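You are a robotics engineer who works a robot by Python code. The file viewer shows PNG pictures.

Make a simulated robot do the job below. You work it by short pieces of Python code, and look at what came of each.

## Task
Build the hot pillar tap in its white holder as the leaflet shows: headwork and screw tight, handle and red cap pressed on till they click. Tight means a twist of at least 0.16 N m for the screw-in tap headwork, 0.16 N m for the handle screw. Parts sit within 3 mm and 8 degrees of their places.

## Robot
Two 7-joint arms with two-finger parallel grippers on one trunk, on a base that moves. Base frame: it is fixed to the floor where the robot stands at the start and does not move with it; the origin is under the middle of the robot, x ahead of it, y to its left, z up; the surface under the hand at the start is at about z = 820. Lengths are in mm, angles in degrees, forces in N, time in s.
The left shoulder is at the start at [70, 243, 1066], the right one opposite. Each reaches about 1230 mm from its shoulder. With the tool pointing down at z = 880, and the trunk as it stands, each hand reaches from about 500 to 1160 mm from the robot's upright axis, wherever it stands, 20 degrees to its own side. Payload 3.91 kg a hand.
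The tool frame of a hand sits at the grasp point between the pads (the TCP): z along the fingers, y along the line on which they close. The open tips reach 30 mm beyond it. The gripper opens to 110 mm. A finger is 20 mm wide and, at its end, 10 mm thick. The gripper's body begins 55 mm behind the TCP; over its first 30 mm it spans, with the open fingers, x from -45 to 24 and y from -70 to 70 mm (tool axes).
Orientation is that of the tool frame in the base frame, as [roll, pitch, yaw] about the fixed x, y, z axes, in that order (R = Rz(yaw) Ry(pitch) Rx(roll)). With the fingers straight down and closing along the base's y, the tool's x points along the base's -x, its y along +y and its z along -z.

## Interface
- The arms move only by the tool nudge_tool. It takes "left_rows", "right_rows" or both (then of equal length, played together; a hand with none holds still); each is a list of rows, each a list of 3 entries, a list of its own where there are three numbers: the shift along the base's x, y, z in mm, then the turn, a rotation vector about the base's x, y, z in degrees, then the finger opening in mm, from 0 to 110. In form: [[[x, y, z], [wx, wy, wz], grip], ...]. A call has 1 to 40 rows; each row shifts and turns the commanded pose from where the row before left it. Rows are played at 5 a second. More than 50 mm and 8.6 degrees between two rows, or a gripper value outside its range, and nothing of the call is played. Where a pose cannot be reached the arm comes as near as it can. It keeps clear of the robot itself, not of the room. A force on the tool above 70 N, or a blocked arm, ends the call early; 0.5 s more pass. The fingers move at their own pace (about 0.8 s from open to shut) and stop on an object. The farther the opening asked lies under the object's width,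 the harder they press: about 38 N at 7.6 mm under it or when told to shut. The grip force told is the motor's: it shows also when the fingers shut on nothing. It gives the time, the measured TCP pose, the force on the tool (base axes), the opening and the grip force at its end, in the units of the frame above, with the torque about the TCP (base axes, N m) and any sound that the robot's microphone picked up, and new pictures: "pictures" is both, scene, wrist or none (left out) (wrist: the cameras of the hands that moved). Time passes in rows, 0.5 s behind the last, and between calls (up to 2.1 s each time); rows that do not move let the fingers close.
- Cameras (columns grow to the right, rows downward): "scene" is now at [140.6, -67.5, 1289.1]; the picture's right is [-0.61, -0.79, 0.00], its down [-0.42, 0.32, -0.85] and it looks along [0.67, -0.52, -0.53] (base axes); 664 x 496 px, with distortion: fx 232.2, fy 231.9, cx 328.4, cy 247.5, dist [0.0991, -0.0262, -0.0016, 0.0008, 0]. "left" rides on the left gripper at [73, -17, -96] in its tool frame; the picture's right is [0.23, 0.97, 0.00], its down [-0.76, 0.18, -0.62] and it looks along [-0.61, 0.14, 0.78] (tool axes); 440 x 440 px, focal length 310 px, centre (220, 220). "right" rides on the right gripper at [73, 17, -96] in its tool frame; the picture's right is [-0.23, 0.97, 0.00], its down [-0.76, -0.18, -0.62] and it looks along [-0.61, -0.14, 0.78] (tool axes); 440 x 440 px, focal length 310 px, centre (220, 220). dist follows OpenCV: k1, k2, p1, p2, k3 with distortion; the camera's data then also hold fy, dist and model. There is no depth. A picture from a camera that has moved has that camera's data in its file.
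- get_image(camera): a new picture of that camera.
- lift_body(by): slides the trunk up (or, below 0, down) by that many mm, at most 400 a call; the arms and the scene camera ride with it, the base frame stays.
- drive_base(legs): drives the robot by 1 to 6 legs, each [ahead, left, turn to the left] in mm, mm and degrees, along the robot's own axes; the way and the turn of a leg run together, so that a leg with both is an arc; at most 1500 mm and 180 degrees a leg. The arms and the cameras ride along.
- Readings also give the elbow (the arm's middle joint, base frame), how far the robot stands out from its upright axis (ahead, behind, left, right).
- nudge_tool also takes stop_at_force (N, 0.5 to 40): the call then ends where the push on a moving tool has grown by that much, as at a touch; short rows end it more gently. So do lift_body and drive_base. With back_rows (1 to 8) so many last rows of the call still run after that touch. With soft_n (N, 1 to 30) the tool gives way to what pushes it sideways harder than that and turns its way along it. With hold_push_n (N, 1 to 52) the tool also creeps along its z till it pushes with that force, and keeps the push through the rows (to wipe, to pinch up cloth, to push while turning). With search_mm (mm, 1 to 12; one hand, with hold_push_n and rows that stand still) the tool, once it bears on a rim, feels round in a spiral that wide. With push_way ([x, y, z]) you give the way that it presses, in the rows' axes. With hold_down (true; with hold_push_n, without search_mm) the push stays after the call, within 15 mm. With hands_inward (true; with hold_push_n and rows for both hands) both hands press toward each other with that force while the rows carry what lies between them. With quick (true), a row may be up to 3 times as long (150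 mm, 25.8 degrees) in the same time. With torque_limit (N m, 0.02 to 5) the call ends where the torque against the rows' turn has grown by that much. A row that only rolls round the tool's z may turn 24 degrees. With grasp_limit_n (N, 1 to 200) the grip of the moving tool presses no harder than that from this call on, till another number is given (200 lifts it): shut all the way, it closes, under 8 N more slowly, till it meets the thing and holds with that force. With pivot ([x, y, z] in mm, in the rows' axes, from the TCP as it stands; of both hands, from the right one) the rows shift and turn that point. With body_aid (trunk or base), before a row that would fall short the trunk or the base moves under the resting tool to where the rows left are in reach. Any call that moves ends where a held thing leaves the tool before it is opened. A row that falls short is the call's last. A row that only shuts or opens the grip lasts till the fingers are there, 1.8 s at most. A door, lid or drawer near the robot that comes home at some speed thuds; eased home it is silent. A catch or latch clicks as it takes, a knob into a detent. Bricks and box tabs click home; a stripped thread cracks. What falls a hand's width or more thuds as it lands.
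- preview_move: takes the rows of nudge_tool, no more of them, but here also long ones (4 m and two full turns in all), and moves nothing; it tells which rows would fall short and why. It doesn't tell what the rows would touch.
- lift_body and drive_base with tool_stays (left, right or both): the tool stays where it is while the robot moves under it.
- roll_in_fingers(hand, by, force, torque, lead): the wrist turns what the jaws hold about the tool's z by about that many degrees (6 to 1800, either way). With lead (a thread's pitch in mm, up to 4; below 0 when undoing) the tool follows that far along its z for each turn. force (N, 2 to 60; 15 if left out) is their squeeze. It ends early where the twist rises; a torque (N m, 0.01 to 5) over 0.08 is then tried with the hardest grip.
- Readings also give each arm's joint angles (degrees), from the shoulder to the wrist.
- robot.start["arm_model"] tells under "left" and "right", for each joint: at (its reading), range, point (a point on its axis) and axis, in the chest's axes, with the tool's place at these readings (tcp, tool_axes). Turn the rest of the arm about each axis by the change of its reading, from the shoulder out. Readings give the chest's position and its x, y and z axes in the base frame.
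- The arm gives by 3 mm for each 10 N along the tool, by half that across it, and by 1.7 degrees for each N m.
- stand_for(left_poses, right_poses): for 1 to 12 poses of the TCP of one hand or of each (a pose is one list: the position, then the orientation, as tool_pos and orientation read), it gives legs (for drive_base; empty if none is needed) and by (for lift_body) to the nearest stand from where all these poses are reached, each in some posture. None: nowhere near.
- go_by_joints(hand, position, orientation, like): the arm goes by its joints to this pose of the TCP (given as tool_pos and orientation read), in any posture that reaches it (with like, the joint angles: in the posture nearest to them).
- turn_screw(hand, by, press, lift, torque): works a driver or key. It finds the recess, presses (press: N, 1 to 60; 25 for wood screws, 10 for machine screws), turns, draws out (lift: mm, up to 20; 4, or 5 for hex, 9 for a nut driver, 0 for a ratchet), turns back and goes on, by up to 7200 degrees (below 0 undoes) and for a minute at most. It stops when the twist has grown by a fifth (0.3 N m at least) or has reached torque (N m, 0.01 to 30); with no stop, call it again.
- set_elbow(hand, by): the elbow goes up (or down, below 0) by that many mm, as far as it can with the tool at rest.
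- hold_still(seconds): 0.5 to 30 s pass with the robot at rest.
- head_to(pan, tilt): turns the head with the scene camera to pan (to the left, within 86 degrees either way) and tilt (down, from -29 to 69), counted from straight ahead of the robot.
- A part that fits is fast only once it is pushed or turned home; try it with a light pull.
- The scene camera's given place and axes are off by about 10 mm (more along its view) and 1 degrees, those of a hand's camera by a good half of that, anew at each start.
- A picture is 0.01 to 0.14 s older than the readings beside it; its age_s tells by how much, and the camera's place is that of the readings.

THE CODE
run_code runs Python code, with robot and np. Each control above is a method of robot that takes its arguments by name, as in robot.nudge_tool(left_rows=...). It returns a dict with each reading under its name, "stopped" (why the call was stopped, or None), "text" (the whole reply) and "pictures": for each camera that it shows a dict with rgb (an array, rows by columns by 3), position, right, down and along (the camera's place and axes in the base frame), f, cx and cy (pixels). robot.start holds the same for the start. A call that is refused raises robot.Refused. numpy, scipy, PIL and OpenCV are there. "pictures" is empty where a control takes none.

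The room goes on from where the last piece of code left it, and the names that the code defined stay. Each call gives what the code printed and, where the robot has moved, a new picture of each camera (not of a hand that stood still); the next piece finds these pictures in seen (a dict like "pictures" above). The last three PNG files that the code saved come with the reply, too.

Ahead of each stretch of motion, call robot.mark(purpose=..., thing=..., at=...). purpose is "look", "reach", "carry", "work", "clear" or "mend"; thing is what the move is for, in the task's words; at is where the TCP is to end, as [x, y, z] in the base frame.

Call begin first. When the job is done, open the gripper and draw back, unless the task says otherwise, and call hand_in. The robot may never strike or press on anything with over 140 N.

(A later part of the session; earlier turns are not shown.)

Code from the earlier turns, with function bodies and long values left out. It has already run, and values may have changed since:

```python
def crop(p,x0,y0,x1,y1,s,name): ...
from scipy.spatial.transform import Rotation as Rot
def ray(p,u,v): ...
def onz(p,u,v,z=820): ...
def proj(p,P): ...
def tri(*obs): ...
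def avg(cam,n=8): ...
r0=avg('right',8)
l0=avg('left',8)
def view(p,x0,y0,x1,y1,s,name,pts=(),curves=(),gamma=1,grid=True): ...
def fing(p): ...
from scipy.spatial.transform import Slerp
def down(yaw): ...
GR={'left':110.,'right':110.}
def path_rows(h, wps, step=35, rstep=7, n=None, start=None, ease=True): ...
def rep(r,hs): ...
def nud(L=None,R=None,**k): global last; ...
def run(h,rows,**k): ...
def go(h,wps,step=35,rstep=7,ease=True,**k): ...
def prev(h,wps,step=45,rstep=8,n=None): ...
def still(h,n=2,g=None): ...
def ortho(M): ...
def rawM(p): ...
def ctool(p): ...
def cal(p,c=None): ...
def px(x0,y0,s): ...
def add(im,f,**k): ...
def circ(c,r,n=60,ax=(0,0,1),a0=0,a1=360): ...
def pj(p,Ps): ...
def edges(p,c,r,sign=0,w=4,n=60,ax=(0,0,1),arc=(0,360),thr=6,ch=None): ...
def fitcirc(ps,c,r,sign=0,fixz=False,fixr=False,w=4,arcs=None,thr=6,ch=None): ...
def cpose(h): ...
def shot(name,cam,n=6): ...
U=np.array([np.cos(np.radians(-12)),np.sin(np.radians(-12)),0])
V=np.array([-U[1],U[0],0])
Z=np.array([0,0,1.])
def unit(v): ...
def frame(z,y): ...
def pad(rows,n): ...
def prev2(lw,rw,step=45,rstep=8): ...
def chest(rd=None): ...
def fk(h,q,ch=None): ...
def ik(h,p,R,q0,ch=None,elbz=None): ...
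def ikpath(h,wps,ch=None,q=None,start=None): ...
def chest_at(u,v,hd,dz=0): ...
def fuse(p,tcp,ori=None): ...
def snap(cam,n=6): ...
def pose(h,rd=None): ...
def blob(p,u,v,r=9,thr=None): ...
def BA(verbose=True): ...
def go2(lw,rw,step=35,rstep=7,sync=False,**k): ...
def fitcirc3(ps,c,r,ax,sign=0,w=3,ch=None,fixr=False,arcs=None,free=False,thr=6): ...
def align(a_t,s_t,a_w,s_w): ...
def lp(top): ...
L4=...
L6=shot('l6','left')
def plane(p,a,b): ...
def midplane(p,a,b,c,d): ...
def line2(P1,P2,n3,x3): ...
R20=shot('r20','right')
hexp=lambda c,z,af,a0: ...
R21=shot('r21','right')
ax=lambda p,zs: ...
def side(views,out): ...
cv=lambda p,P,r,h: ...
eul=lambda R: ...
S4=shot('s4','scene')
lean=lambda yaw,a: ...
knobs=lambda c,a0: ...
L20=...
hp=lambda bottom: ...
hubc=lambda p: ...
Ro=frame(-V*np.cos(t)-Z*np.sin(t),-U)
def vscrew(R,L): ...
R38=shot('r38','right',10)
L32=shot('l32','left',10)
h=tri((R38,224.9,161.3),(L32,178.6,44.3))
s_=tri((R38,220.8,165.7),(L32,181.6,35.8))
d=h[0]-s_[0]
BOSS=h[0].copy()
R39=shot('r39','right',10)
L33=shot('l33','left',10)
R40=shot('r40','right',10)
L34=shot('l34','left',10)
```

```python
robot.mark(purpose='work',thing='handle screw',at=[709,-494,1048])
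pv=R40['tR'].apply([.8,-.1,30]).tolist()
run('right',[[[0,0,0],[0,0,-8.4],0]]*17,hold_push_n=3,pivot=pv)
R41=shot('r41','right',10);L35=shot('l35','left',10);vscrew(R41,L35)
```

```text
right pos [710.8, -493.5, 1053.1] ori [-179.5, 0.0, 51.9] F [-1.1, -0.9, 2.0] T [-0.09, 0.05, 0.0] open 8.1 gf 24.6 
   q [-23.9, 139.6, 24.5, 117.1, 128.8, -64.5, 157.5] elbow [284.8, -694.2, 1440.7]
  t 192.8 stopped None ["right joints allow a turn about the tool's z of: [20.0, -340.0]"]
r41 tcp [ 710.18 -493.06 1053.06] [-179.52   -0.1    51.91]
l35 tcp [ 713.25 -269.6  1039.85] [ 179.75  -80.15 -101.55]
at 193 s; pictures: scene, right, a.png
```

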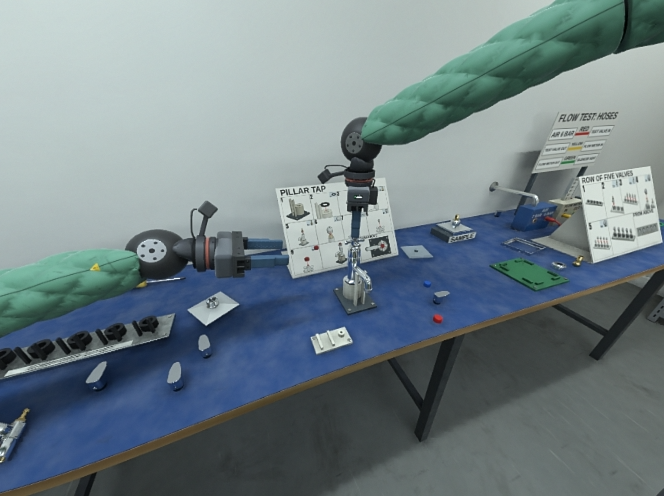

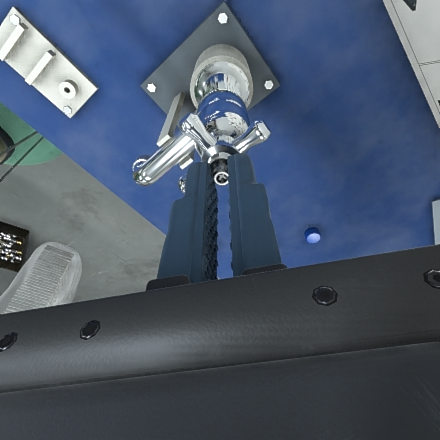

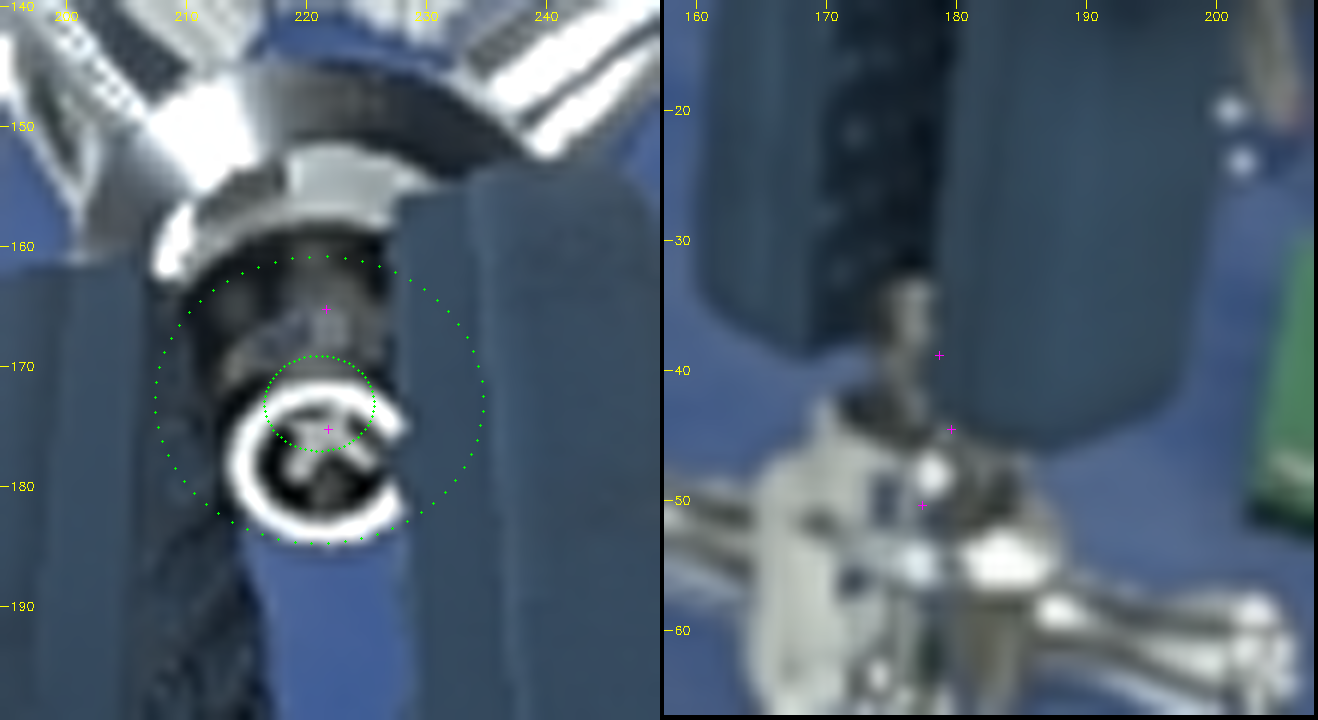

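```python
run('right',[[[-1.2,-.4,.6],[0,0,0],0]]+still('right',1,16)+[[[0,0,0],[0,0,158/7],16]]*7)
R42=shot('r42','right',10);L36=shot('l36','left',10);vscrew(R42,L36)
```

```text
right pos [708.6, -493.7, 1052.4] ori [-179.9, 0.1, -149.6] F [-0.1, 0.2, 0.7] T [-0.01, -0.02, 0.02] open 16.0 gf 0.1 
   q [-40.0, 124.8, 49.5, 117.6, 114.3, -81.1, 10.4] elbow [300.5, -788.3, 1307.2]
  t 195.5 stopped None ["right joints allow a turn about the tool's z of: [170.0, -180.0]"]
r42 tcp [ 708.34 -493.8  1052.01] [-179.91    0.08 -149.62]
l36 tcp [ 713.03 -269.7  1039.95] [ 179.84  -80.14 -101.63]
at 195 s; pictures: scene, right, a.png
```

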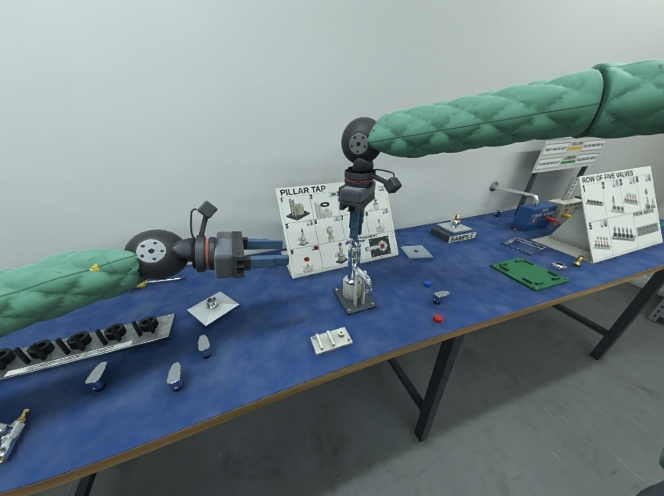

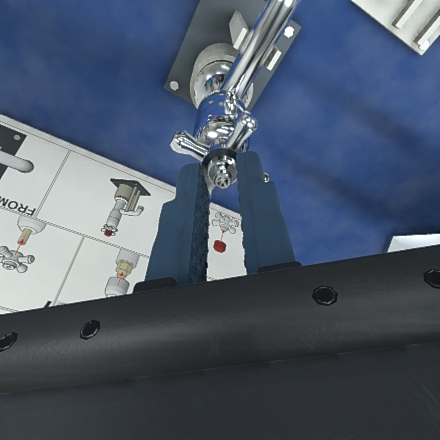

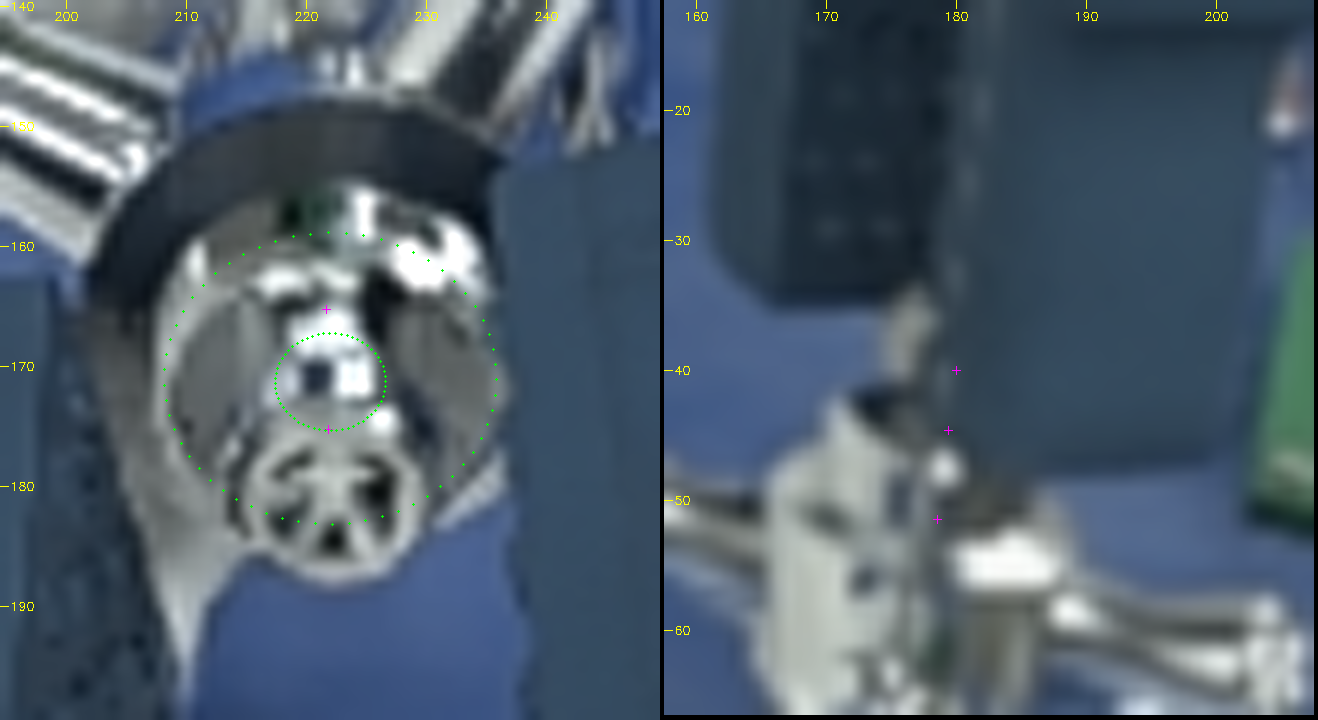

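```python
run('right',[[[.45,.25,0],[0,0,0],16]],grasp_limit_n=200)
last=robot.roll_in_fingers(hand='right',by=1080,force=15,torque=0.22,lead=0.7);rep(last,['right']);GR['right']=last['right_opening']
R43=shot('r43','right',10);L37=shot('l37','left',10);vscrew(R43,L37)
```

```text
right pos [708.3, -494.8, 1052.9] ori [-179.9, 0.1, -149.8] F [-0.2, 0.9, 0.0] T [-0.04, -0.03, 0.02] open 16.0 gf 0.0 
   q [-40.0, 124.8, 49.5, 117.5, 114.3, -81.1, 10.5] elbow [299.3, -787.9, 1305.0]
  t 196.0 stopped None ["right joints allow a turn about the tool's z of: [170.0, -180.0]"]
right pos [711.9, -493.9, 1049.1] ori [-179.6, 0.2, -151.3] F [-0.1, 0.3, 0.6] T [0.01, 0.03, 0.03] open 14.9 gf 0.0 
   q [-32.5, 129.9, 38.4, 117.6, 118.5, -74.1, 8.7] elbow [291.6, -760.7, 1363.7]
  t 242.7 stopped None ['left_mean force: [-0.13, -0.11, -0.17]', 'right_mean force: [-0.37, 0.0, -0.27]', 'fingers rolled: 1080.0', 'strokes: 8']
r43 tcp [ 710.96 -493.69 1049.21] [-179.64    0.07 -151.21]
l37 tcp [ 713.06 -269.4  1039.75] [ 179.65  -80.15 -101.6 ]
at 243 s; pictures: scene, a.png
```

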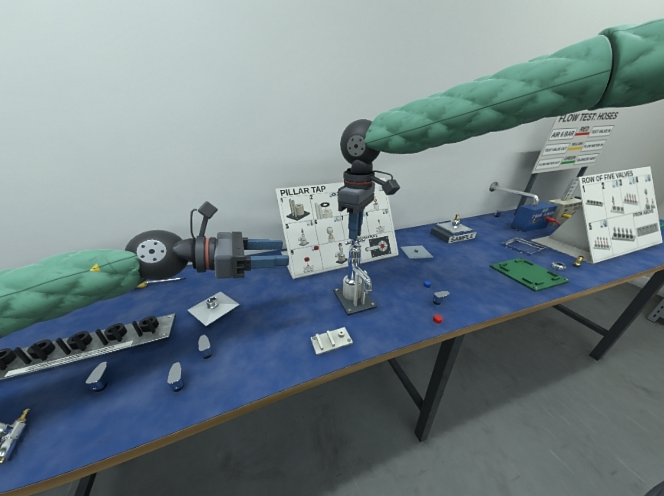

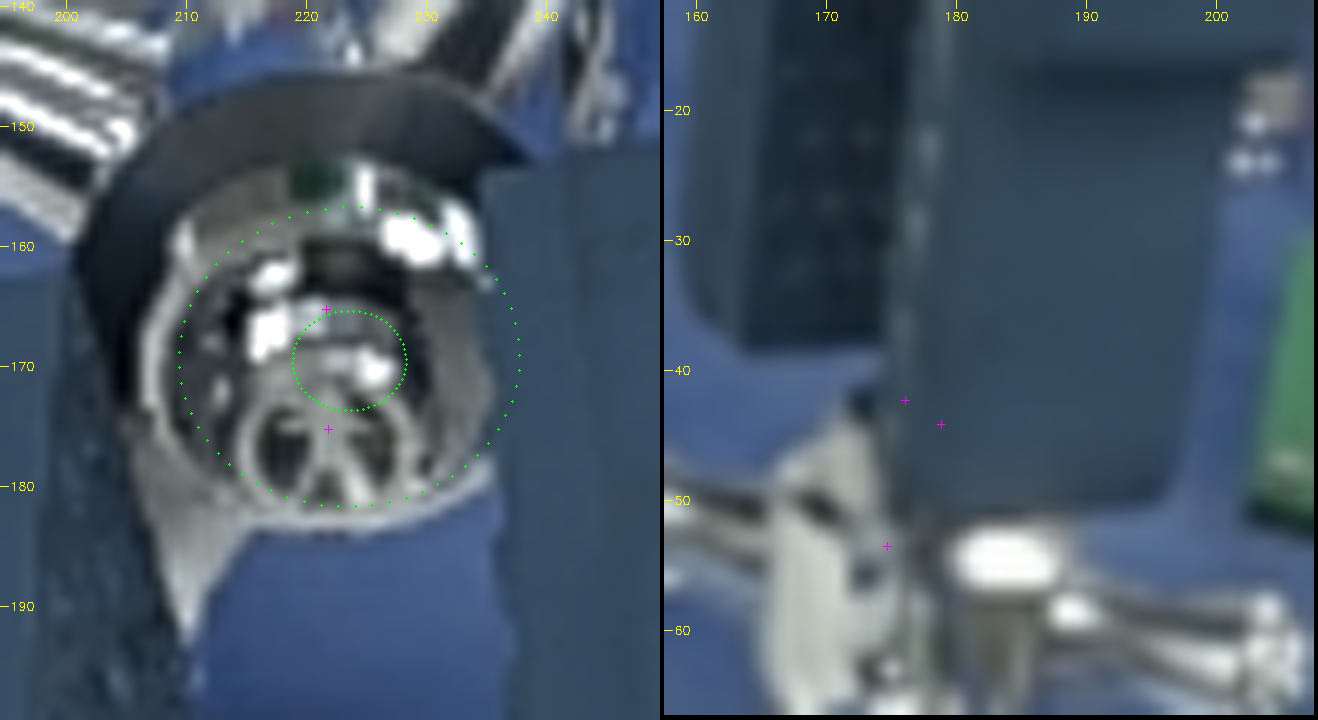

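```python
d=R43['tR'].apply([1.4,0,0])
run('right',[[d.tolist(),[0,0,0],11.5]]+still('right',1,11.5)+[[[0,0,-.7],[0,0,0],11.5]]*6,stop_at_force=2.5)
R44=shot('r44','right',10);L38=shot('l38','left',10);vscrew(R44,L38)
```

```text
right pos [709.9, -496.4, 1048.6] ori [-179.3, 0.3, -151.2] F [0.5, 0.4, -0.6] T [0.01, -0.03, 0.02] open 11.8 gf 0.0 
   q [-32.2, 129.7, 38.3, 118.0, 118.0, -74.0, 8.9] elbow [291.4, -760.1, 1360.2]
  t 244.2 stopped stopped in row 5 (right hand): the force on the tool changed by as much as was asked; the commanded pose now lies on the row's line, as far along as the tool got ["right joints allow a turn about the tool's z of: [170.0, -180.0]", "stopped in row 5 (right hand): the force on the tool changed by as much as was asked; the commanded pose now lies on the row's line, as far along as the tool got"]
r44 tcp [ 709.56 -496.05 1048.33] [-179.25    0.26 -151.21]
l38 tcp [ 713.16 -270.02 1039.77] [ 179.71  -80.13 -101.61]
at 244 s; pictures: scene, right, a.png
```

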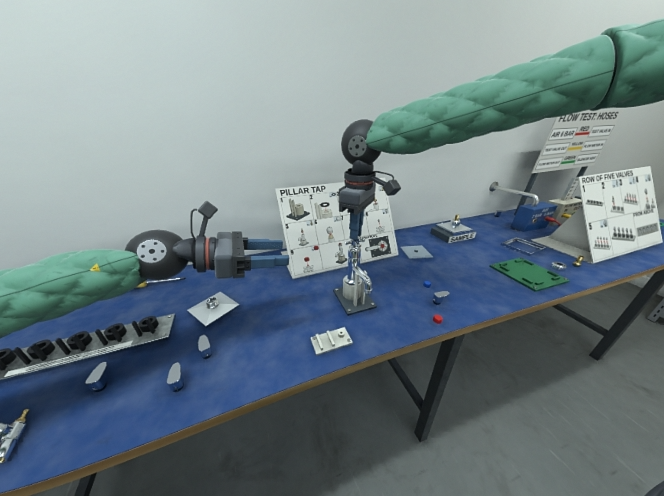

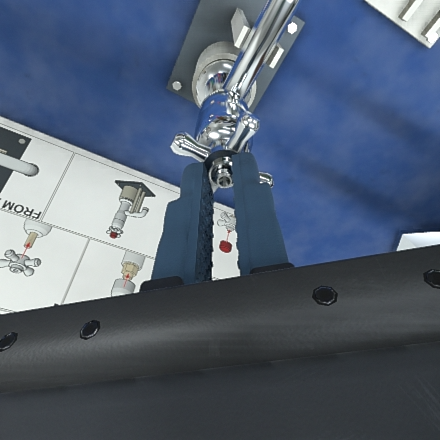

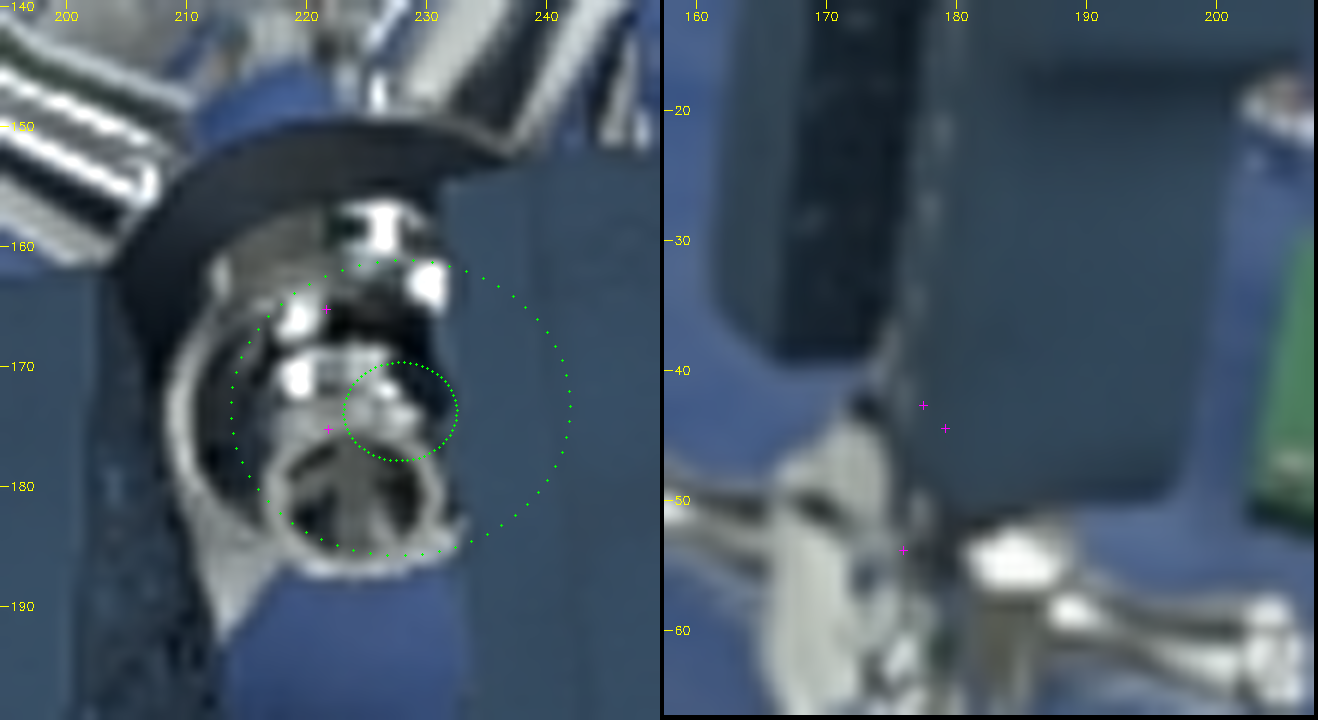

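```python
d=R44['tR'].apply([-.3,1.0,-.2])
run('right',[[d.tolist(),(down(28.8)*R44['tR'].inv()).as_rotvec(degrees=True).tolist(),11.5]],pivot=[0,0,-30])
last=robot.roll_in_fingers(hand='right',by=1080,force=15,torque=0.22,lead=0.05);rep(last,['right']);GR['right']=last['right_opening']
R45=shot('r45','right',10);L39=shot('l39','left',10);vscrew(R45,L39)
```

```text
right pos [708.9, -494.9, 1050.2] ori [179.9, -0.1, -151.2] F [0.1, 0.0, 0.0] T [0.03, -0.03, -0.01] open 11.8 gf 0.0 
   q [-32.5, 129.8, 38.5, 117.5, 118.9, -74.3, 8.5] elbow [290.8, -758.2, 1361.8]
  t 244.9 stopped None ["right joints allow a turn about the tool's z of: [170.0, -180.0]"]
right pos [707.5, -492.5, 1050.5] ori [179.2, -0.3, 156.5] F [-0.4, 0.6, -0.5] T [0.0, -0.01, 0.04] open 15.6 gf 0.1 
   q [-25.6, 136.4, 27.9, 117.7, 125.8, -66.6, 55.5] elbow [282.3, -717.2, 1419.4]
  t 304.3 stopped None ['left_mean force: [0.17, 0.03, -0.12]', 'right_mean force: [0.33, -0.44, -0.27]', 'fingers rolled: 952.0', 'strokes: 12']
r45 tcp [ 707.2  -492.8  1050.62] [179.14  -0.34 156.54]
l39 tcp [ 713.16 -269.99 1039.84] [ 179.72  -80.14 -101.61]
at 304 s; pictures: scene, right, a.png
```

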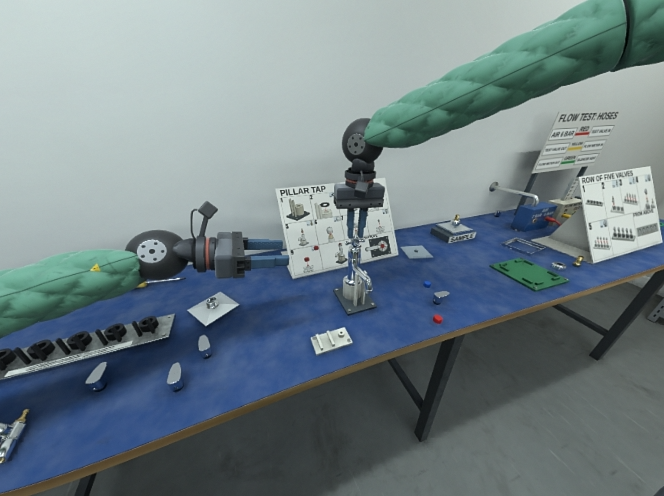

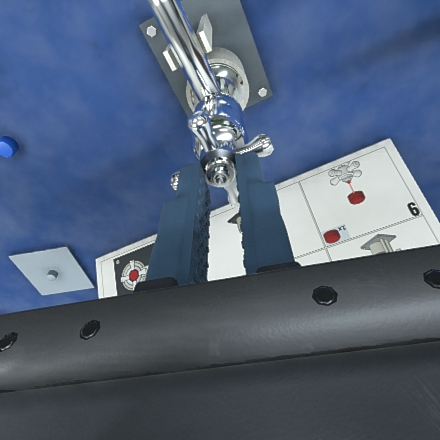

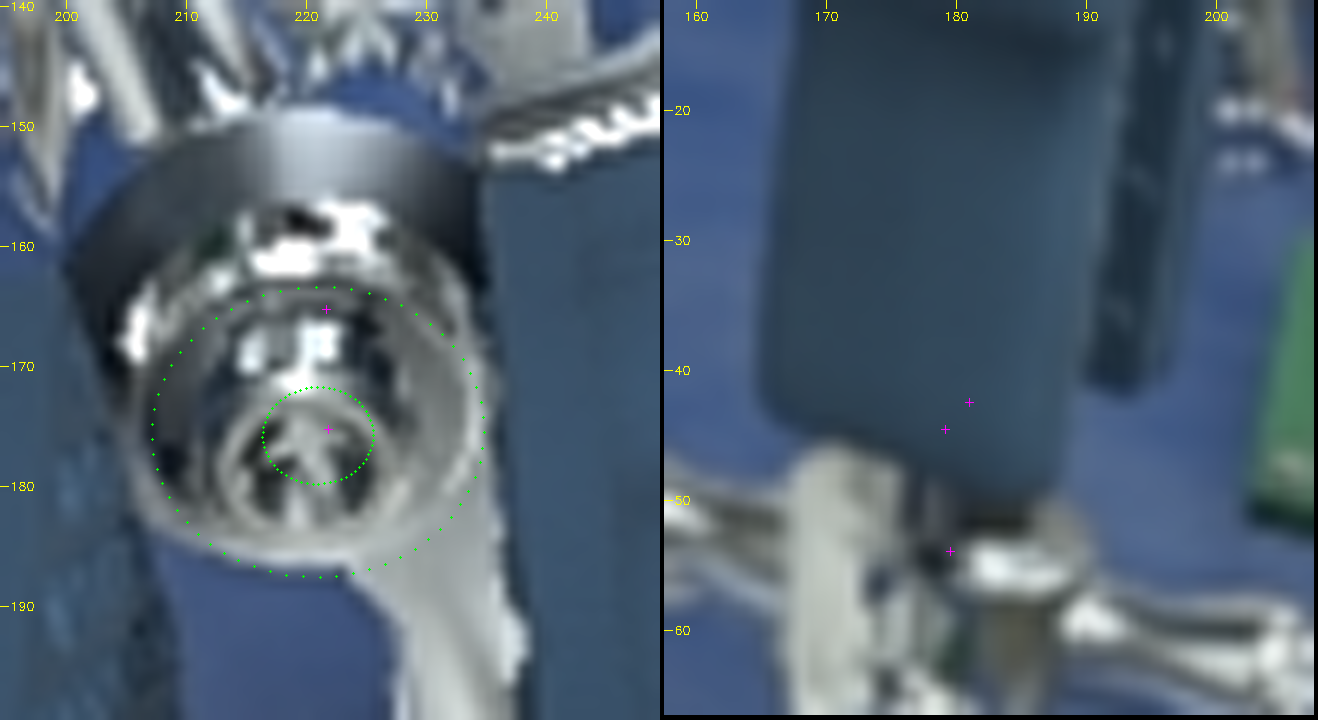

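```python
hd_=onz(R45,219.7,178.3,1021);d=hd_-ax(R45,[29.6])[0];d[2]=0;print(hd_,d)
run('right',[[d.tolist(),(down(-23.4)*R45['tR'].inv()).as_rotvec(degrees=True).tolist(),11.5]]+still('right',1,11.5)+[[[0,0,-.7],[0,0,0],11.5]]*7,stop_at_force=2.5,pivot=[0,0,-30])
R46=shot('r46','right',10);L40=shot('l40','left',10);vscrew(R46,L40)
```

```text
[ 707.77 -494.04 1021.  ] [ 0.55 -1.72  0.  ]
right pos [706.7, -492.8, 1046.9] ori [-179.7, 0.4, 156.3] F [-0.5, 1.1, 1.5] T [0.0, -0.01, -0.01] open 11.5 gf 0.0 
   q [-27.2, 134.8, 30.4, 118.0, 122.9, -68.5, 57.7] elbow [287.0, -727.7, 1408.7]
  t 306.3 stopped stopped in row 8 (right hand): the force on the tool changed by as much as was asked; the commanded pose now lies on the row's line, as far along as the tool got ["right joints allow a turn about the tool's z of: [120.0, -240.0]", "stopped in row 8 (right hand): the force on the tool changed by as much as was asked; the commanded pose now lies on the row's line, as far along as the tool got"]
r46 tcp [ 706.74 -492.59 1047.25] [-179.72    0.36  156.4 ]
l40 tcp [ 713.16 -269.73 1039.84] [ 179.73  -80.14 -101.63]
at 306 s; pictures: scene, right, a.png
```

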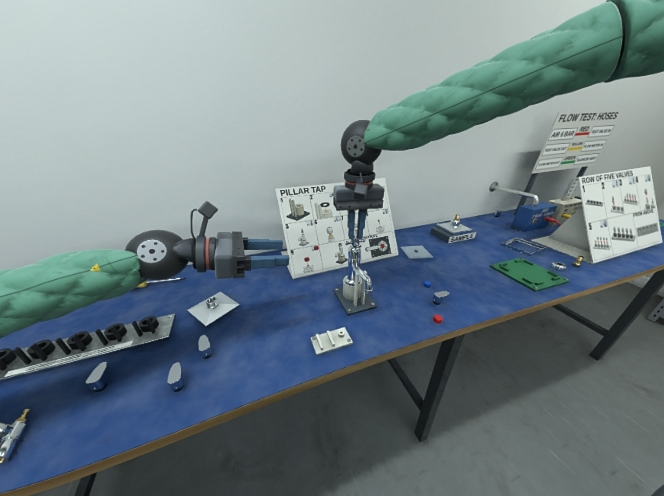

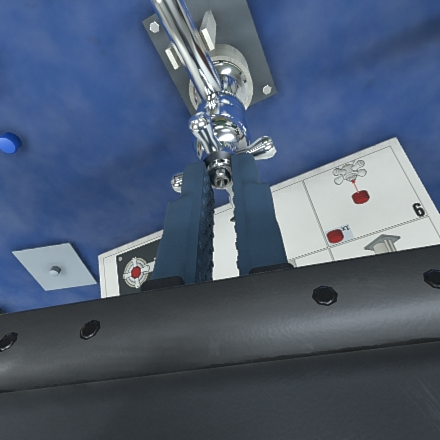

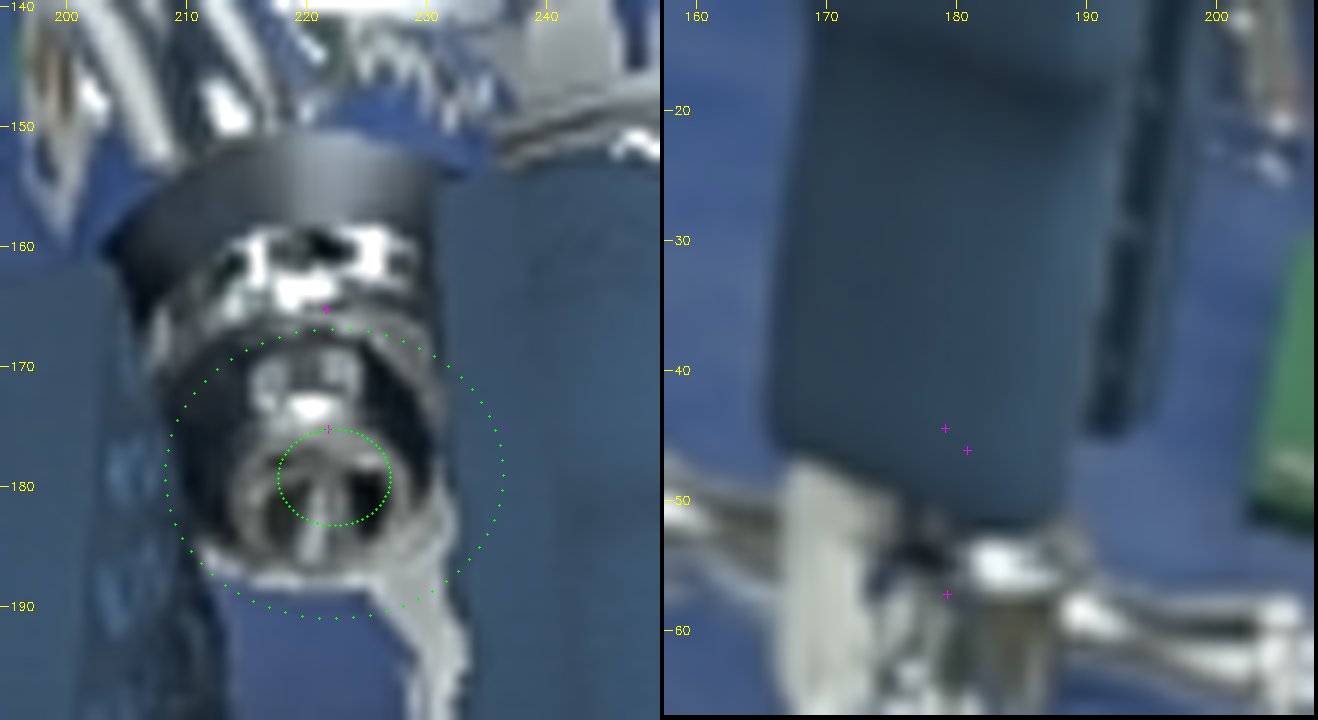

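```python
d=R46['tR'].apply([-.7,-.2,-.8])
run('right',[[d.tolist(),[0,0,0],11.5]]+still('right',2,0))
R47=shot('r47','right',10)
run('right',[[[0,0,0],[0,0,-4],0]]*22,torque_limit=0.22)
R48=shot('r48','right',10)
side([((R47,195,140,250,200,11),{}),((R48,195,140,250,200,11),{})],'a.png')
```

```text
right pos [707.6, -495.3, 1048.6] ori [-179.7, 0.2, 156.6] F [0.3, 0.2, -0.6] T [0.0, -0.02, 0.02] open 7.8 gf 38.1 
   q [-27.3, 134.7, 30.4, 117.8, 122.9, -68.6, 57.6] elbow [287.0, -727.7, 1408.7]
  t 307.2 stopped None ['left_mean force: [-0.14, 0.36, -0.14]', 'right_mean force: [0.18, 0.45, 0.36]', "right joints allow a turn about the tool's z of: [120.0, -240.0]"]
r47 tcp [ 707.46 -494.94 1048.8 ] [-179.7     0.25  156.59]
right pos [707.5, -495.5, 1048.9] ori [-179.7, 0.2, 69.1] F [0.0, 0.6, -0.7] T [0.07, 0.02, 0.05] open 7.9 gf 37.7 
   q [-26.8, 135.6, 29.4, 117.6, 124.2, -68.2, 144.1] elbow [287.7, -723.2, 1411.4]
  t 312.6 stopped None ["right joints allow a turn about the tool's z of: [30.0, -330.0]"]
r48 tcp [ 707.27 -495.1  1048.99] [-179.72    0.17   69.07]
at 313 s; pictures: scene, right, a.png
```

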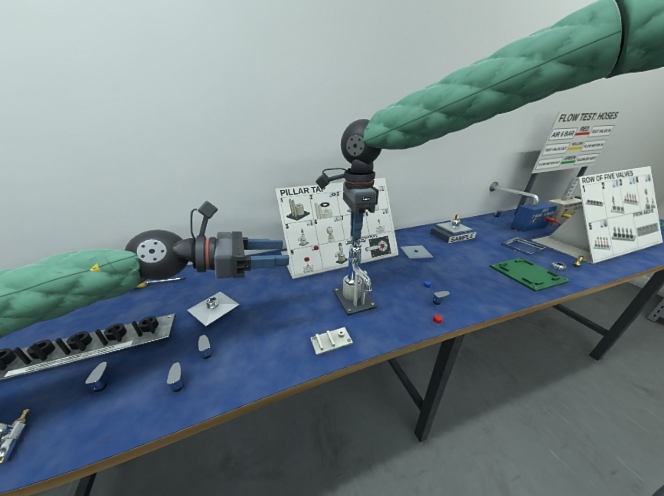

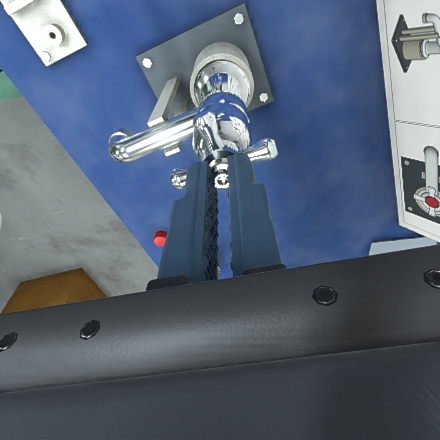

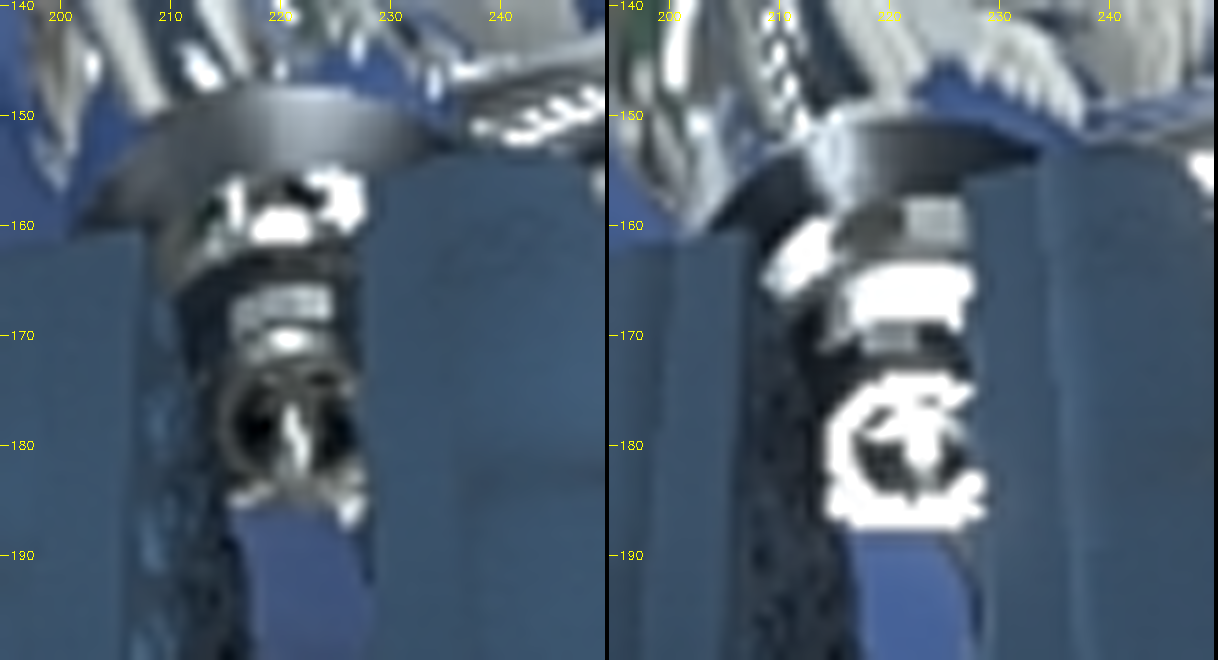

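```python
L0=cal(l0)
side([((L0,155,230,260,290,7),dict(gamma=.8)),((L20,325,220,435,280,6),dict(gamma=.8))],'a.png')
view(S4,90,268,190,300,12,'b.png',gamma=.8)
side([((R20,25,0,100,45,7),dict(gamma=.8)),((R21,0,0,80,55,7),dict(gamma=.8))],'c.png')
print(tri((L4,304.3,173.3),(L6,320,153.5),(cal(r0),166.7,82.2)))
```

```text
(array([ 517.67, -626.39,  832.08]), [1.4, 0.2, 1.5])
at 313 s; pictures: a.png, b.png, c.png
```

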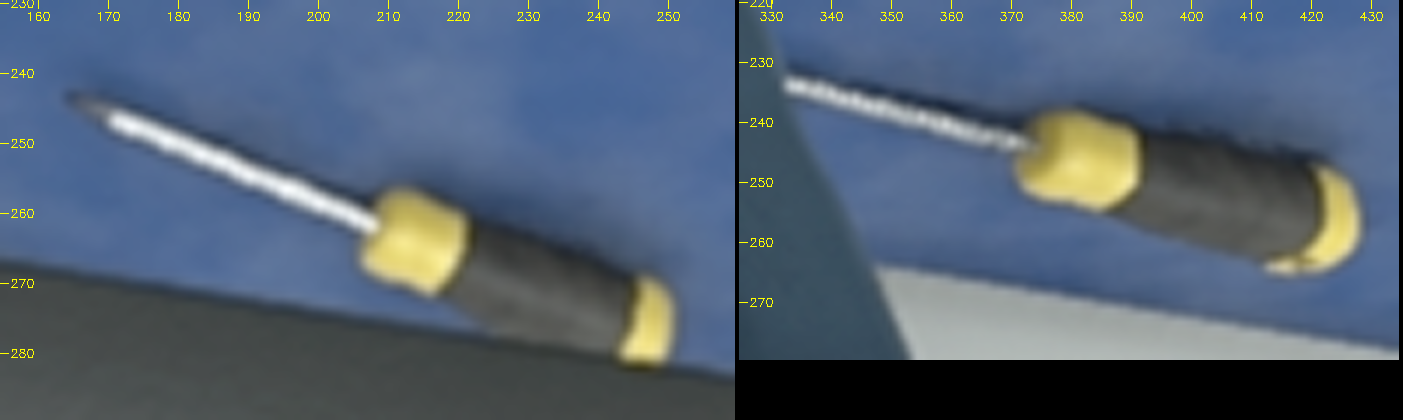

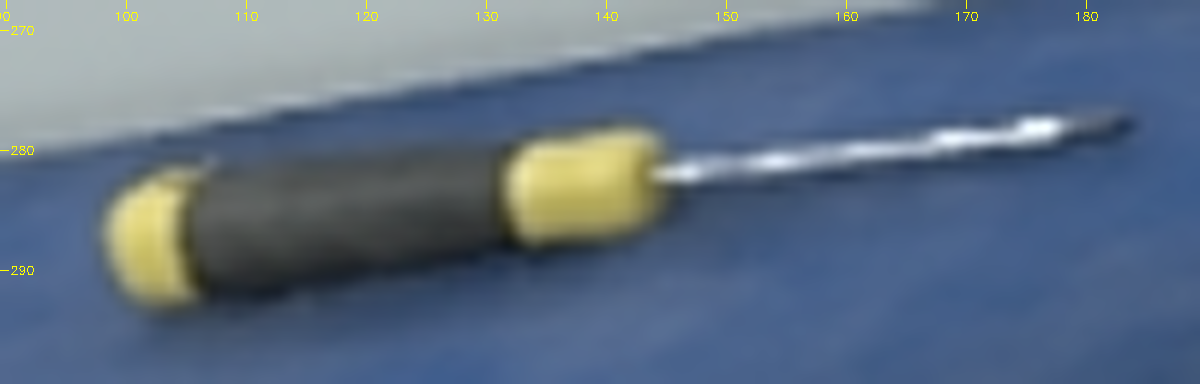

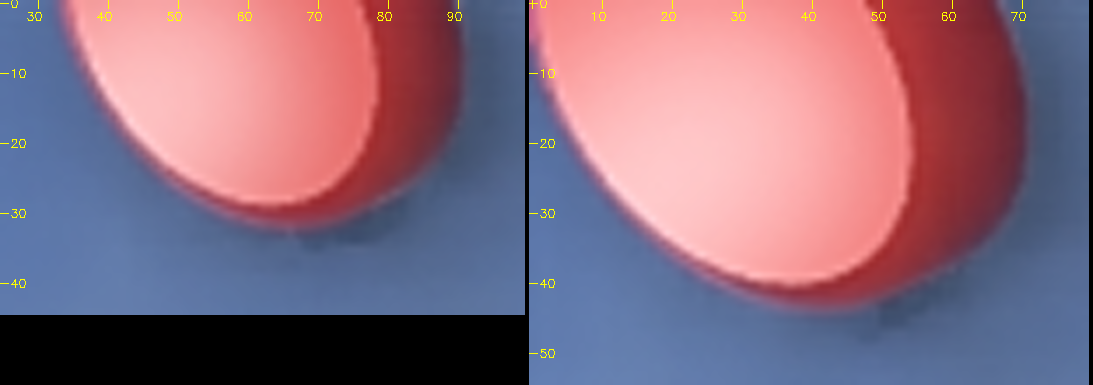

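```python
for z in (832,835):
    tip=onz(L0,164.3,243.5,z);fr=onz(L0,208.5,262.3,z);bt=onz(L0,250.5,277,z)
    print(z,tip,fr,bt,onz(L20,375,244.5,z),onz(L20,426,258,z),np.linalg.norm(bt-tip),np.linalg.norm(bt-fr),np.degrees(np.arctan2(*(bt-tip)[1::-1])),bt@U,fr@U)
print(tri((L0,208.5,262.3),(L20,375,244.5)))
o,d1=ray(L20,407,244);_,d2=ray(L20,401,260.3);print('dia',np.linalg.norm(d1-d2)*np.linalg.norm(onz(L20,404,252,834)-o))
DT=onz(L0,164.3,243.5,834);DB=onz(L0,250.5,277,834);da=unit(DB-DT);DL=np.linalg.norm(DB-DT)
DG=DB-55*da
dn=np.cross(da,Z) # toward the wall
print(dn)
def Rpick(sg,beta=10,al=0):
    R=frame(-Z,sg*dn)
    return Rot.from_rotvec(-da*beta,degrees=True)*Rot.from_rotvec(-dn*al,degrees=True)*R
for sg in(1,-1):print(sg,Rpick(sg,10,15).as_matrix().T.round(2).tolist())
def Rwork(Rp,az):
    a_t=Rp.inv().apply(da)
    return align(a_t,np.array([0,0,1.]),Z,np.array([np.cos(np.radians(az)),np.sin(np.radians(az)),0]))
CAP=np.array([517.7,-626.4,820])
rw=[([707,-495,1090],),([560,-620,1050],down(-30)),(CAP+Z*60,down(0))]
for sg in(1,-1):
  for al in (0,20):
    Rp=Rpick(sg,10,al);pp=DG-Rp.apply([0,0,22])
    G=BOSS+Z*(DL-55+10)
    wk=lambda az:(G-Rwork(Rp,az).apply([0,0,22]),Rwork(Rp,az))
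    xs=Rp.apply([1,0,0])@da
    print('sg',sg,'al',al,'camera to butt' if xs>0 else 'camera to tip')
    pre=[([850,-150,1080],down(150)*Rot.from_euler('y',-30,degrees=True))] if xs>0 else []
    lw=pre+[(pp+Z*100-40*U,Rp),(pp,Rp),(pp+Z*200-120*U,Rp),(wk(-40)[0]+200*V+40*Z,wk(-40)[1]),wk(-20),wk(-60),wk(-100),wk(-140),wk(-180)]
    ikpath('left',lw)
```

```text
832 [1055.41  -86.93  832.  ] [1088.89   11.77  832.  ] [1114.04  113.19  832.  ] [1089.1    11.66  832.  ] [1124.27  120.4   832.  ] 208.52682207141737 104.4930914085414 73.67162843412163 1066.1625486954024 1062.65058573234
835 [1052.52  -86.88  835.  ] [1085.78   11.18  835.  ] [1110.77  111.94  835.  ] [1084.98    9.17  835.  ] [1119.82  116.91  835.  ] 207.16901093363578 103.81269028830974 73.67162843412159 1063.2192086732275 1059.7301136672907
(array([1089.18,   11.78,  831.84]), [0.1, 0.1])
dia 31.306306624349862
[ 0.96 -0.28  0.  ]
1 [[0.31, 0.91, -0.25], [0.95, -0.28, 0.17], [0.09, -0.3, -0.95]]
-1 [[-0.31, -0.91, 0.25], [-0.95, 0.28, -0.17], [0.09, -0.3, -0.95]]
sg 1 al 0 camera to butt
   [ 850. -150. 1080.] [ 124.   20. -121.   88.  -39.  101.   34.] err 0.0 elbow [ 692.  230. 1345.]
   [1054.   69.  956.] [ 130.   32. -147.   89.  -57.   54.  117.] err 0.0 elbow [ 655.  352. 1345.]
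   [1093.   61.  856.] [ 120.   29. -147.   82.  -58.   49.  115.] err 0.0 elbow [ 701.  321. 1284.]
   [ 975.   86. 1056.] [ 142.   37. -147.   99.  -57.   61.  120.] err 0.0 elbow [ 582.  405. 1397.]
   [ 733. -284. 1221.] [ 143.   23. -122.  131. -164.   59.  128.] err 0.0 elbow [ 582.  275. 1465.]
   [ 688. -486. 1181.] [ 140.   -8. -114.  111. -139.   83.  128.] err 0.0 elbow [ 564.  -12. 1464.]
   [ 697. -475. 1181.] [  75.    8.  -63.  118. -164.   60.   56.] err 1.2 elbow [758. 102. 942.]
   [ 712. -472. 1181.] [ 75.  14. -61. 106. -92.  29.  -6.] err 0.0 elbow [761. 157. 947.]
   [ 725. -480. 1181.] [ 67.  -2. -44.  84. -51.  72. -49.] err 0.0 elbow [725.  18. 884.]
   [ 730. -494. 1181.] [ 75. -16. -43.  57. -33. 113. -58.] err 0.0 elbow [ 696. -106.  958.]
sg 1 al 20 camera to butt
   [ 850. -150. 1080.] [ 124.   20. -121.   88.  -39.  101.   34.] err 0.0 elbow [ 692.  230. 1345.]
   [1056.   76.  954.] [ 127.   38. -145.   86.  -37.   52.   98.] err 0.0 elbow [ 651.  400. 1309.]
   [1095.   68.  854.] [ 117.   35. -143.   79.  -36.   48.   94.] err 0.0 elbow [ 696.  371. 1247.]
   [ 978.   93. 1054.] [ 140.   42. -147.   96.  -38.   56.  104.] err 0.0 elbow [ 577.  449. 1365.]
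   [ 734. -285. 1228.] [ 157.   18. -130.  126. -137.   35.  119.] err 0.0 elbow [ 480.  249. 1541.]
   [ 689. -487. 1188.] [ 156.  -11. -122.  108. -111.   55.  124.] err 0.0 elbow [ 440.  -22. 1537.]
   [ 698. -476. 1188.] [ 142.    6. -119.  113. -147.   29.  118.] err 0.0 elbow [ 579.  122. 1484.]
   [ 712. -473. 1188.] [ 127.   15. -112.  103. -164.  -14.  103.] err 0.0 elbow [ 679.  184. 1375.]
   [ 724. -480. 1188.] [ 120.    7. -112.   82. -164.  -63.   88.] err 0.0 elbow [ 705.  104. 1329.]
   [ 729. -494. 1188.] [ 118.  -10. -117.   56. -164. -109.   74.] err 0.0 elbow [ 679.  -50. 1297.]
sg -1 al 0 camera to tip
   [1054.   69.  956.] [ 105.   46. -104.   89.  -86.   79.  -54.] err 0.0 elbow [ 681.  444. 1159.]
   [1093.   61.  856.] [  98.   43. -105.   82.  -88.   73.  -57.] err 0.0 elbow [ 706.  415. 1116.]
   [ 975.   86. 1056.] [ 112.   52. -101.   99.  -82.   87.  -50.] err 0.0 elbow [ 639.  489. 1197.]
   [ 733. -284. 1221.] [ 126.   30. -105.  131. -161.   65.  -72.] err 0.0 elbow [ 670.  316. 1344.]
   [ 688. -486. 1181.] [ 123.   -2. -102.  111. -150.   94.  -67.] err 0.0 elbow [ 671.   19. 1357.]
   [ 697. -475. 1181.] [  74.    8.  -63.  118. -164.   60. -124.] err 1.2 elbow [757. 100. 939.]
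   [ 712. -472. 1181.] [  96.   20.  -85.  108.  -90.    5. -172.] err 10.5 elbow [ 768.  213. 1127.]
   [ 725. -480. 1181.] [  54.  -16.  -24.  100.  -90.   83. -172.] err 160.5 elbow [633. -88. 794.]
   [ 730. -494. 1181.] [  59.  -23.  -19.   75.  -43.  113. -172.] err 189.5 elbow [ 626. -143.  841.]
sg -1 al 20 camera to tip
   [1056.   76.  954.] [ 96.  50. -93.  86. -73.  74. -64.] err 0.0 elbow [ 667.  475. 1106.]
   [1095.   68.  854.] [ 90.  47. -94.  79. -75.  69. -69.] err 0.0 elbow [ 690.  446. 1065.]
   [ 978.   93. 1054.] [103.  56. -90.  96. -71.  80. -58.] err 0.0 elbow [ 626.  520. 1141.]
   [ 734. -285. 1228.] [ 120.   31.  -92.  126. -131.   64.  -95.] err 0.0 elbow [ 687.  322. 1310.]
   [ 689. -487. 1188.] [ 121.    0.  -95.  108. -131.   89.  -77.] err 0.0 elbow [ 684.   39. 1345.]
   [ 698. -476. 1188.] [ 115.   14.  -93.  113. -135.   48. -100.] err 0.0 elbow [ 725.  164. 1295.]
   [ 712. -473. 1188.] [ 135.   11. -122.  103. -130.  -19. -105.] err 0.0 elbow [ 635.  157. 1432.]
   [ 724. -480. 1188.] [ 129.    2. -125.   82. -148.  -67. -103.] err 0.0 elbow [ 660.   72. 1391.]
   [ 729. -494. 1188.] [ 120.  -11. -121.   56. -160. -110. -109.] err 0.0 elbow [ 669.  -58. 1311.]
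at 313 s; pictures: none, as the robot has not moved
```

```python
Rp=Rpick(-1,0,60);print(Rp.as_matrix().T.round(2))
gt=np.array([-5.,0,17]);DG=DB-50*da;pp=DG-Rp.apply(gt)
G=BOSS+Z*(DL-50+6)
wk=lambda az:(G-Rwork(Rp,az).apply(gt),Rwork(Rp,az))
lw=[(pp+Z*100-40*U,Rp),(pp,Rp),(pp+Z*200-120*U,Rp),(wk(-40)[0]+200*V+40*Z,wk(-40)[1]),wk(30),wk(-20),wk(-60),wk(-100),wk(-140),wk(-180)]
ikpath('left',lw)
def prevlong(lw,rw):
    def rows(h,ws):
        p,R=pose(h);o=[]
        for w in ws:
            R2=w[1] if len(w)>1 and w[1] is not None else R
            o.append([(np.array(w[0])-p).tolist(),(R2*R.inv()).as_rotvec(degrees=True).tolist(),GR[h]]);p,R=np.array(w[0],float),R2
        return o
    a,b=rows('left',lw),rows('right',rw);n=max(len(a),len(b))
    r=robot.preview_move(left_rows=pad(a,n),right_rows=pad(b,n));print(r['text']);return r
_=prevlong(lw,rw)
```

```text
[[-0.14 -0.48  0.87]
 [-0.96  0.28 -0.  ]
 [-0.24 -0.83 -0.5 ]]
   [1062.   84.  947.] [ 78.  50. -72.  73. -42.  80. -77.] err 0.0 elbow [666. 472. 997.]
   [1101.   76.  847.] [ 73.  44. -73.  63. -44.  80. -85.] err 0.0 elbow [687. 429. 958.]
   [ 984.  101. 1047.] [ 82.  57. -70.  87. -40.  79. -68.] err 0.0 elbow [ 623.  529. 1032.]
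   [ 740. -290. 1234.] [ 110.   23.  -74.  109.  -90.   90. -122.] err 0.0 elbow [ 734.  245. 1252.]
   [ 697. -500. 1194.] [117. -10. -87.  79. -88. 112. -55.] err 0.0 elbow [ 671.  -52. 1312.]
   [ 696. -489. 1194.] [114.  -0. -82.  93. -96.  93. -97.] err 0.0 elbow [ 712.   28. 1289.]
   [ 702. -483. 1194.] [ 107.    5.  -76.   96.  -92.   82. -136.] err 0.0 elbow [ 744.   75. 1230.]
   [ 711. -481. 1194.] [  92.    2.  -60.   92.  -90.   90. -172.] err 28.7 elbow [ 763.   44. 1103.]
   [ 718. -485. 1194.] [  77.  -12.  -38.   89.  -85.  115. -172.] err 166.9 elbow [719. -69. 978.]
   [ 721. -494. 1194.] [  70.  -17.  -32.   84.  -59.  115. -172.] err 279.9 elbow [ 685. -109.  926.]
left hand would fall short: row 8, 9, 10 (row 8: joint 7 at its end (1 is at the shoulder); short by 1.0 mm and 8.0 degrees; the last pose is in reach with the trunk moved by 150.0 mm; with body_aid the robot looks for a place from which the rows are in reach)
at 313 s; pictures: scene
```

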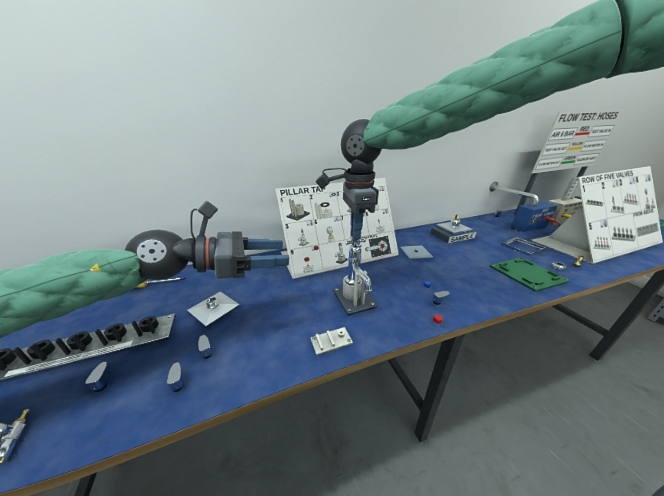

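```python
robot.mark(purpose='clear',thing='handle screw',at=[707,-495,1080])
run('right',still('right',1,20)+[[[0,0,8],[0,0,0],20],[[0,0,22],[0,0,0],24]])
R49=shot('r49','right',10);L41=shot('l41','left',12)
side([((R49,195,120,250,180,11),{}),((L41,158,22,208,72,13),{})],'b.png')
lw=[([930,-10,1020],Slerp([0,1],Rot.concatenate([Ro,Rp]))(.7),52),(pp+Z*70-22*U,Rp,48)]
rw=[([620,-590,1065],down(-75),28),([530,-625,980],down(-40),32),(CAP+Z*62,down(-12),34)]
_=prev2(lw,rw)
if 'every row' in _['text']:
    robot.mark(purpose='reach',thing='screwdriver (left hand) and red cap (right hand)',at=pp.round().tolist())
    go2(lw,rw,sync=True,step=36)
    L42=shot('l42','left');R50=shot('r50','right')
    view(L42,0,0,440,300,3,'a.png',gamma=.8,pts=pj(L42,[DT,DB,DG]))
    view(R50,180,110,260,190,9,'c.png',gamma=.8,curves=[pj(R50,circ(CAP,10)),pj(R50,circ(CAP+12*Z,9))])
```

```text
right pos [707.8, -493.9, 1078.3] ori [180.0, 0.2, 68.6] F [0.0, 0.5, -0.6] T [0.0, 0.02, 0.0] open 23.6 gf 0.1 
   q [-24.8, 135.8, 30.1, 116.5, 126.0, -70.4, 143.7] elbow [278.1, -719.9, 1416.6]
  t 314.1 stopped None ["right joints allow a turn about the tool's z of: [30.0, -330.0]"]
r49 tcp [ 707.32 -493.61 1078.11] [179.99   0.16  68.61]
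l41 tcp [ 713.7  -270.2  1039.44] [ 179.77  -80.1  -101.59]
13 13 rows: every row is in reach
left pos [1078.6, 81.8, 915.9] ori [-179.8, -60.1, -106.7] F [-0.7, -0.5, 0.6] T [0.01, 0.02, 0.0] open 49.4 gf 0.0 
   q [75.9, 48.2, -70.9, 70.3, -43.0, 80.4, -79.5] elbow [670.7, 460.9, 986.3]
right pos [519.1, -625.7, 883.1] ori [-179.9, 0.2, 168.0] F [0.3, 0.5, -1.3] T [0.01, 0.02, -0.03] open 33.0 gf 0.0 
   q [-11.5, 82.9, 16.5, 134.8, 87.9, -98.0, 44.8] elbow [75.7, -860.2, 1007.1]
  t 318.0 stopped None ["left joints allow a turn about the tool's z of: [100.0, -280.0]", "right joints allow a turn about the tool's z of: [130.0, -210.0]"]
l42 tcp [1078.24   81.19  916.7 ] [-179.79  -60.16 -106.7 ]
r50 tcp [ 518.62 -625.79  883.01] [-179.89    0.22  168.03]
at 318 s; pictures: scene, right, left, b.png, a.png, c.png
```

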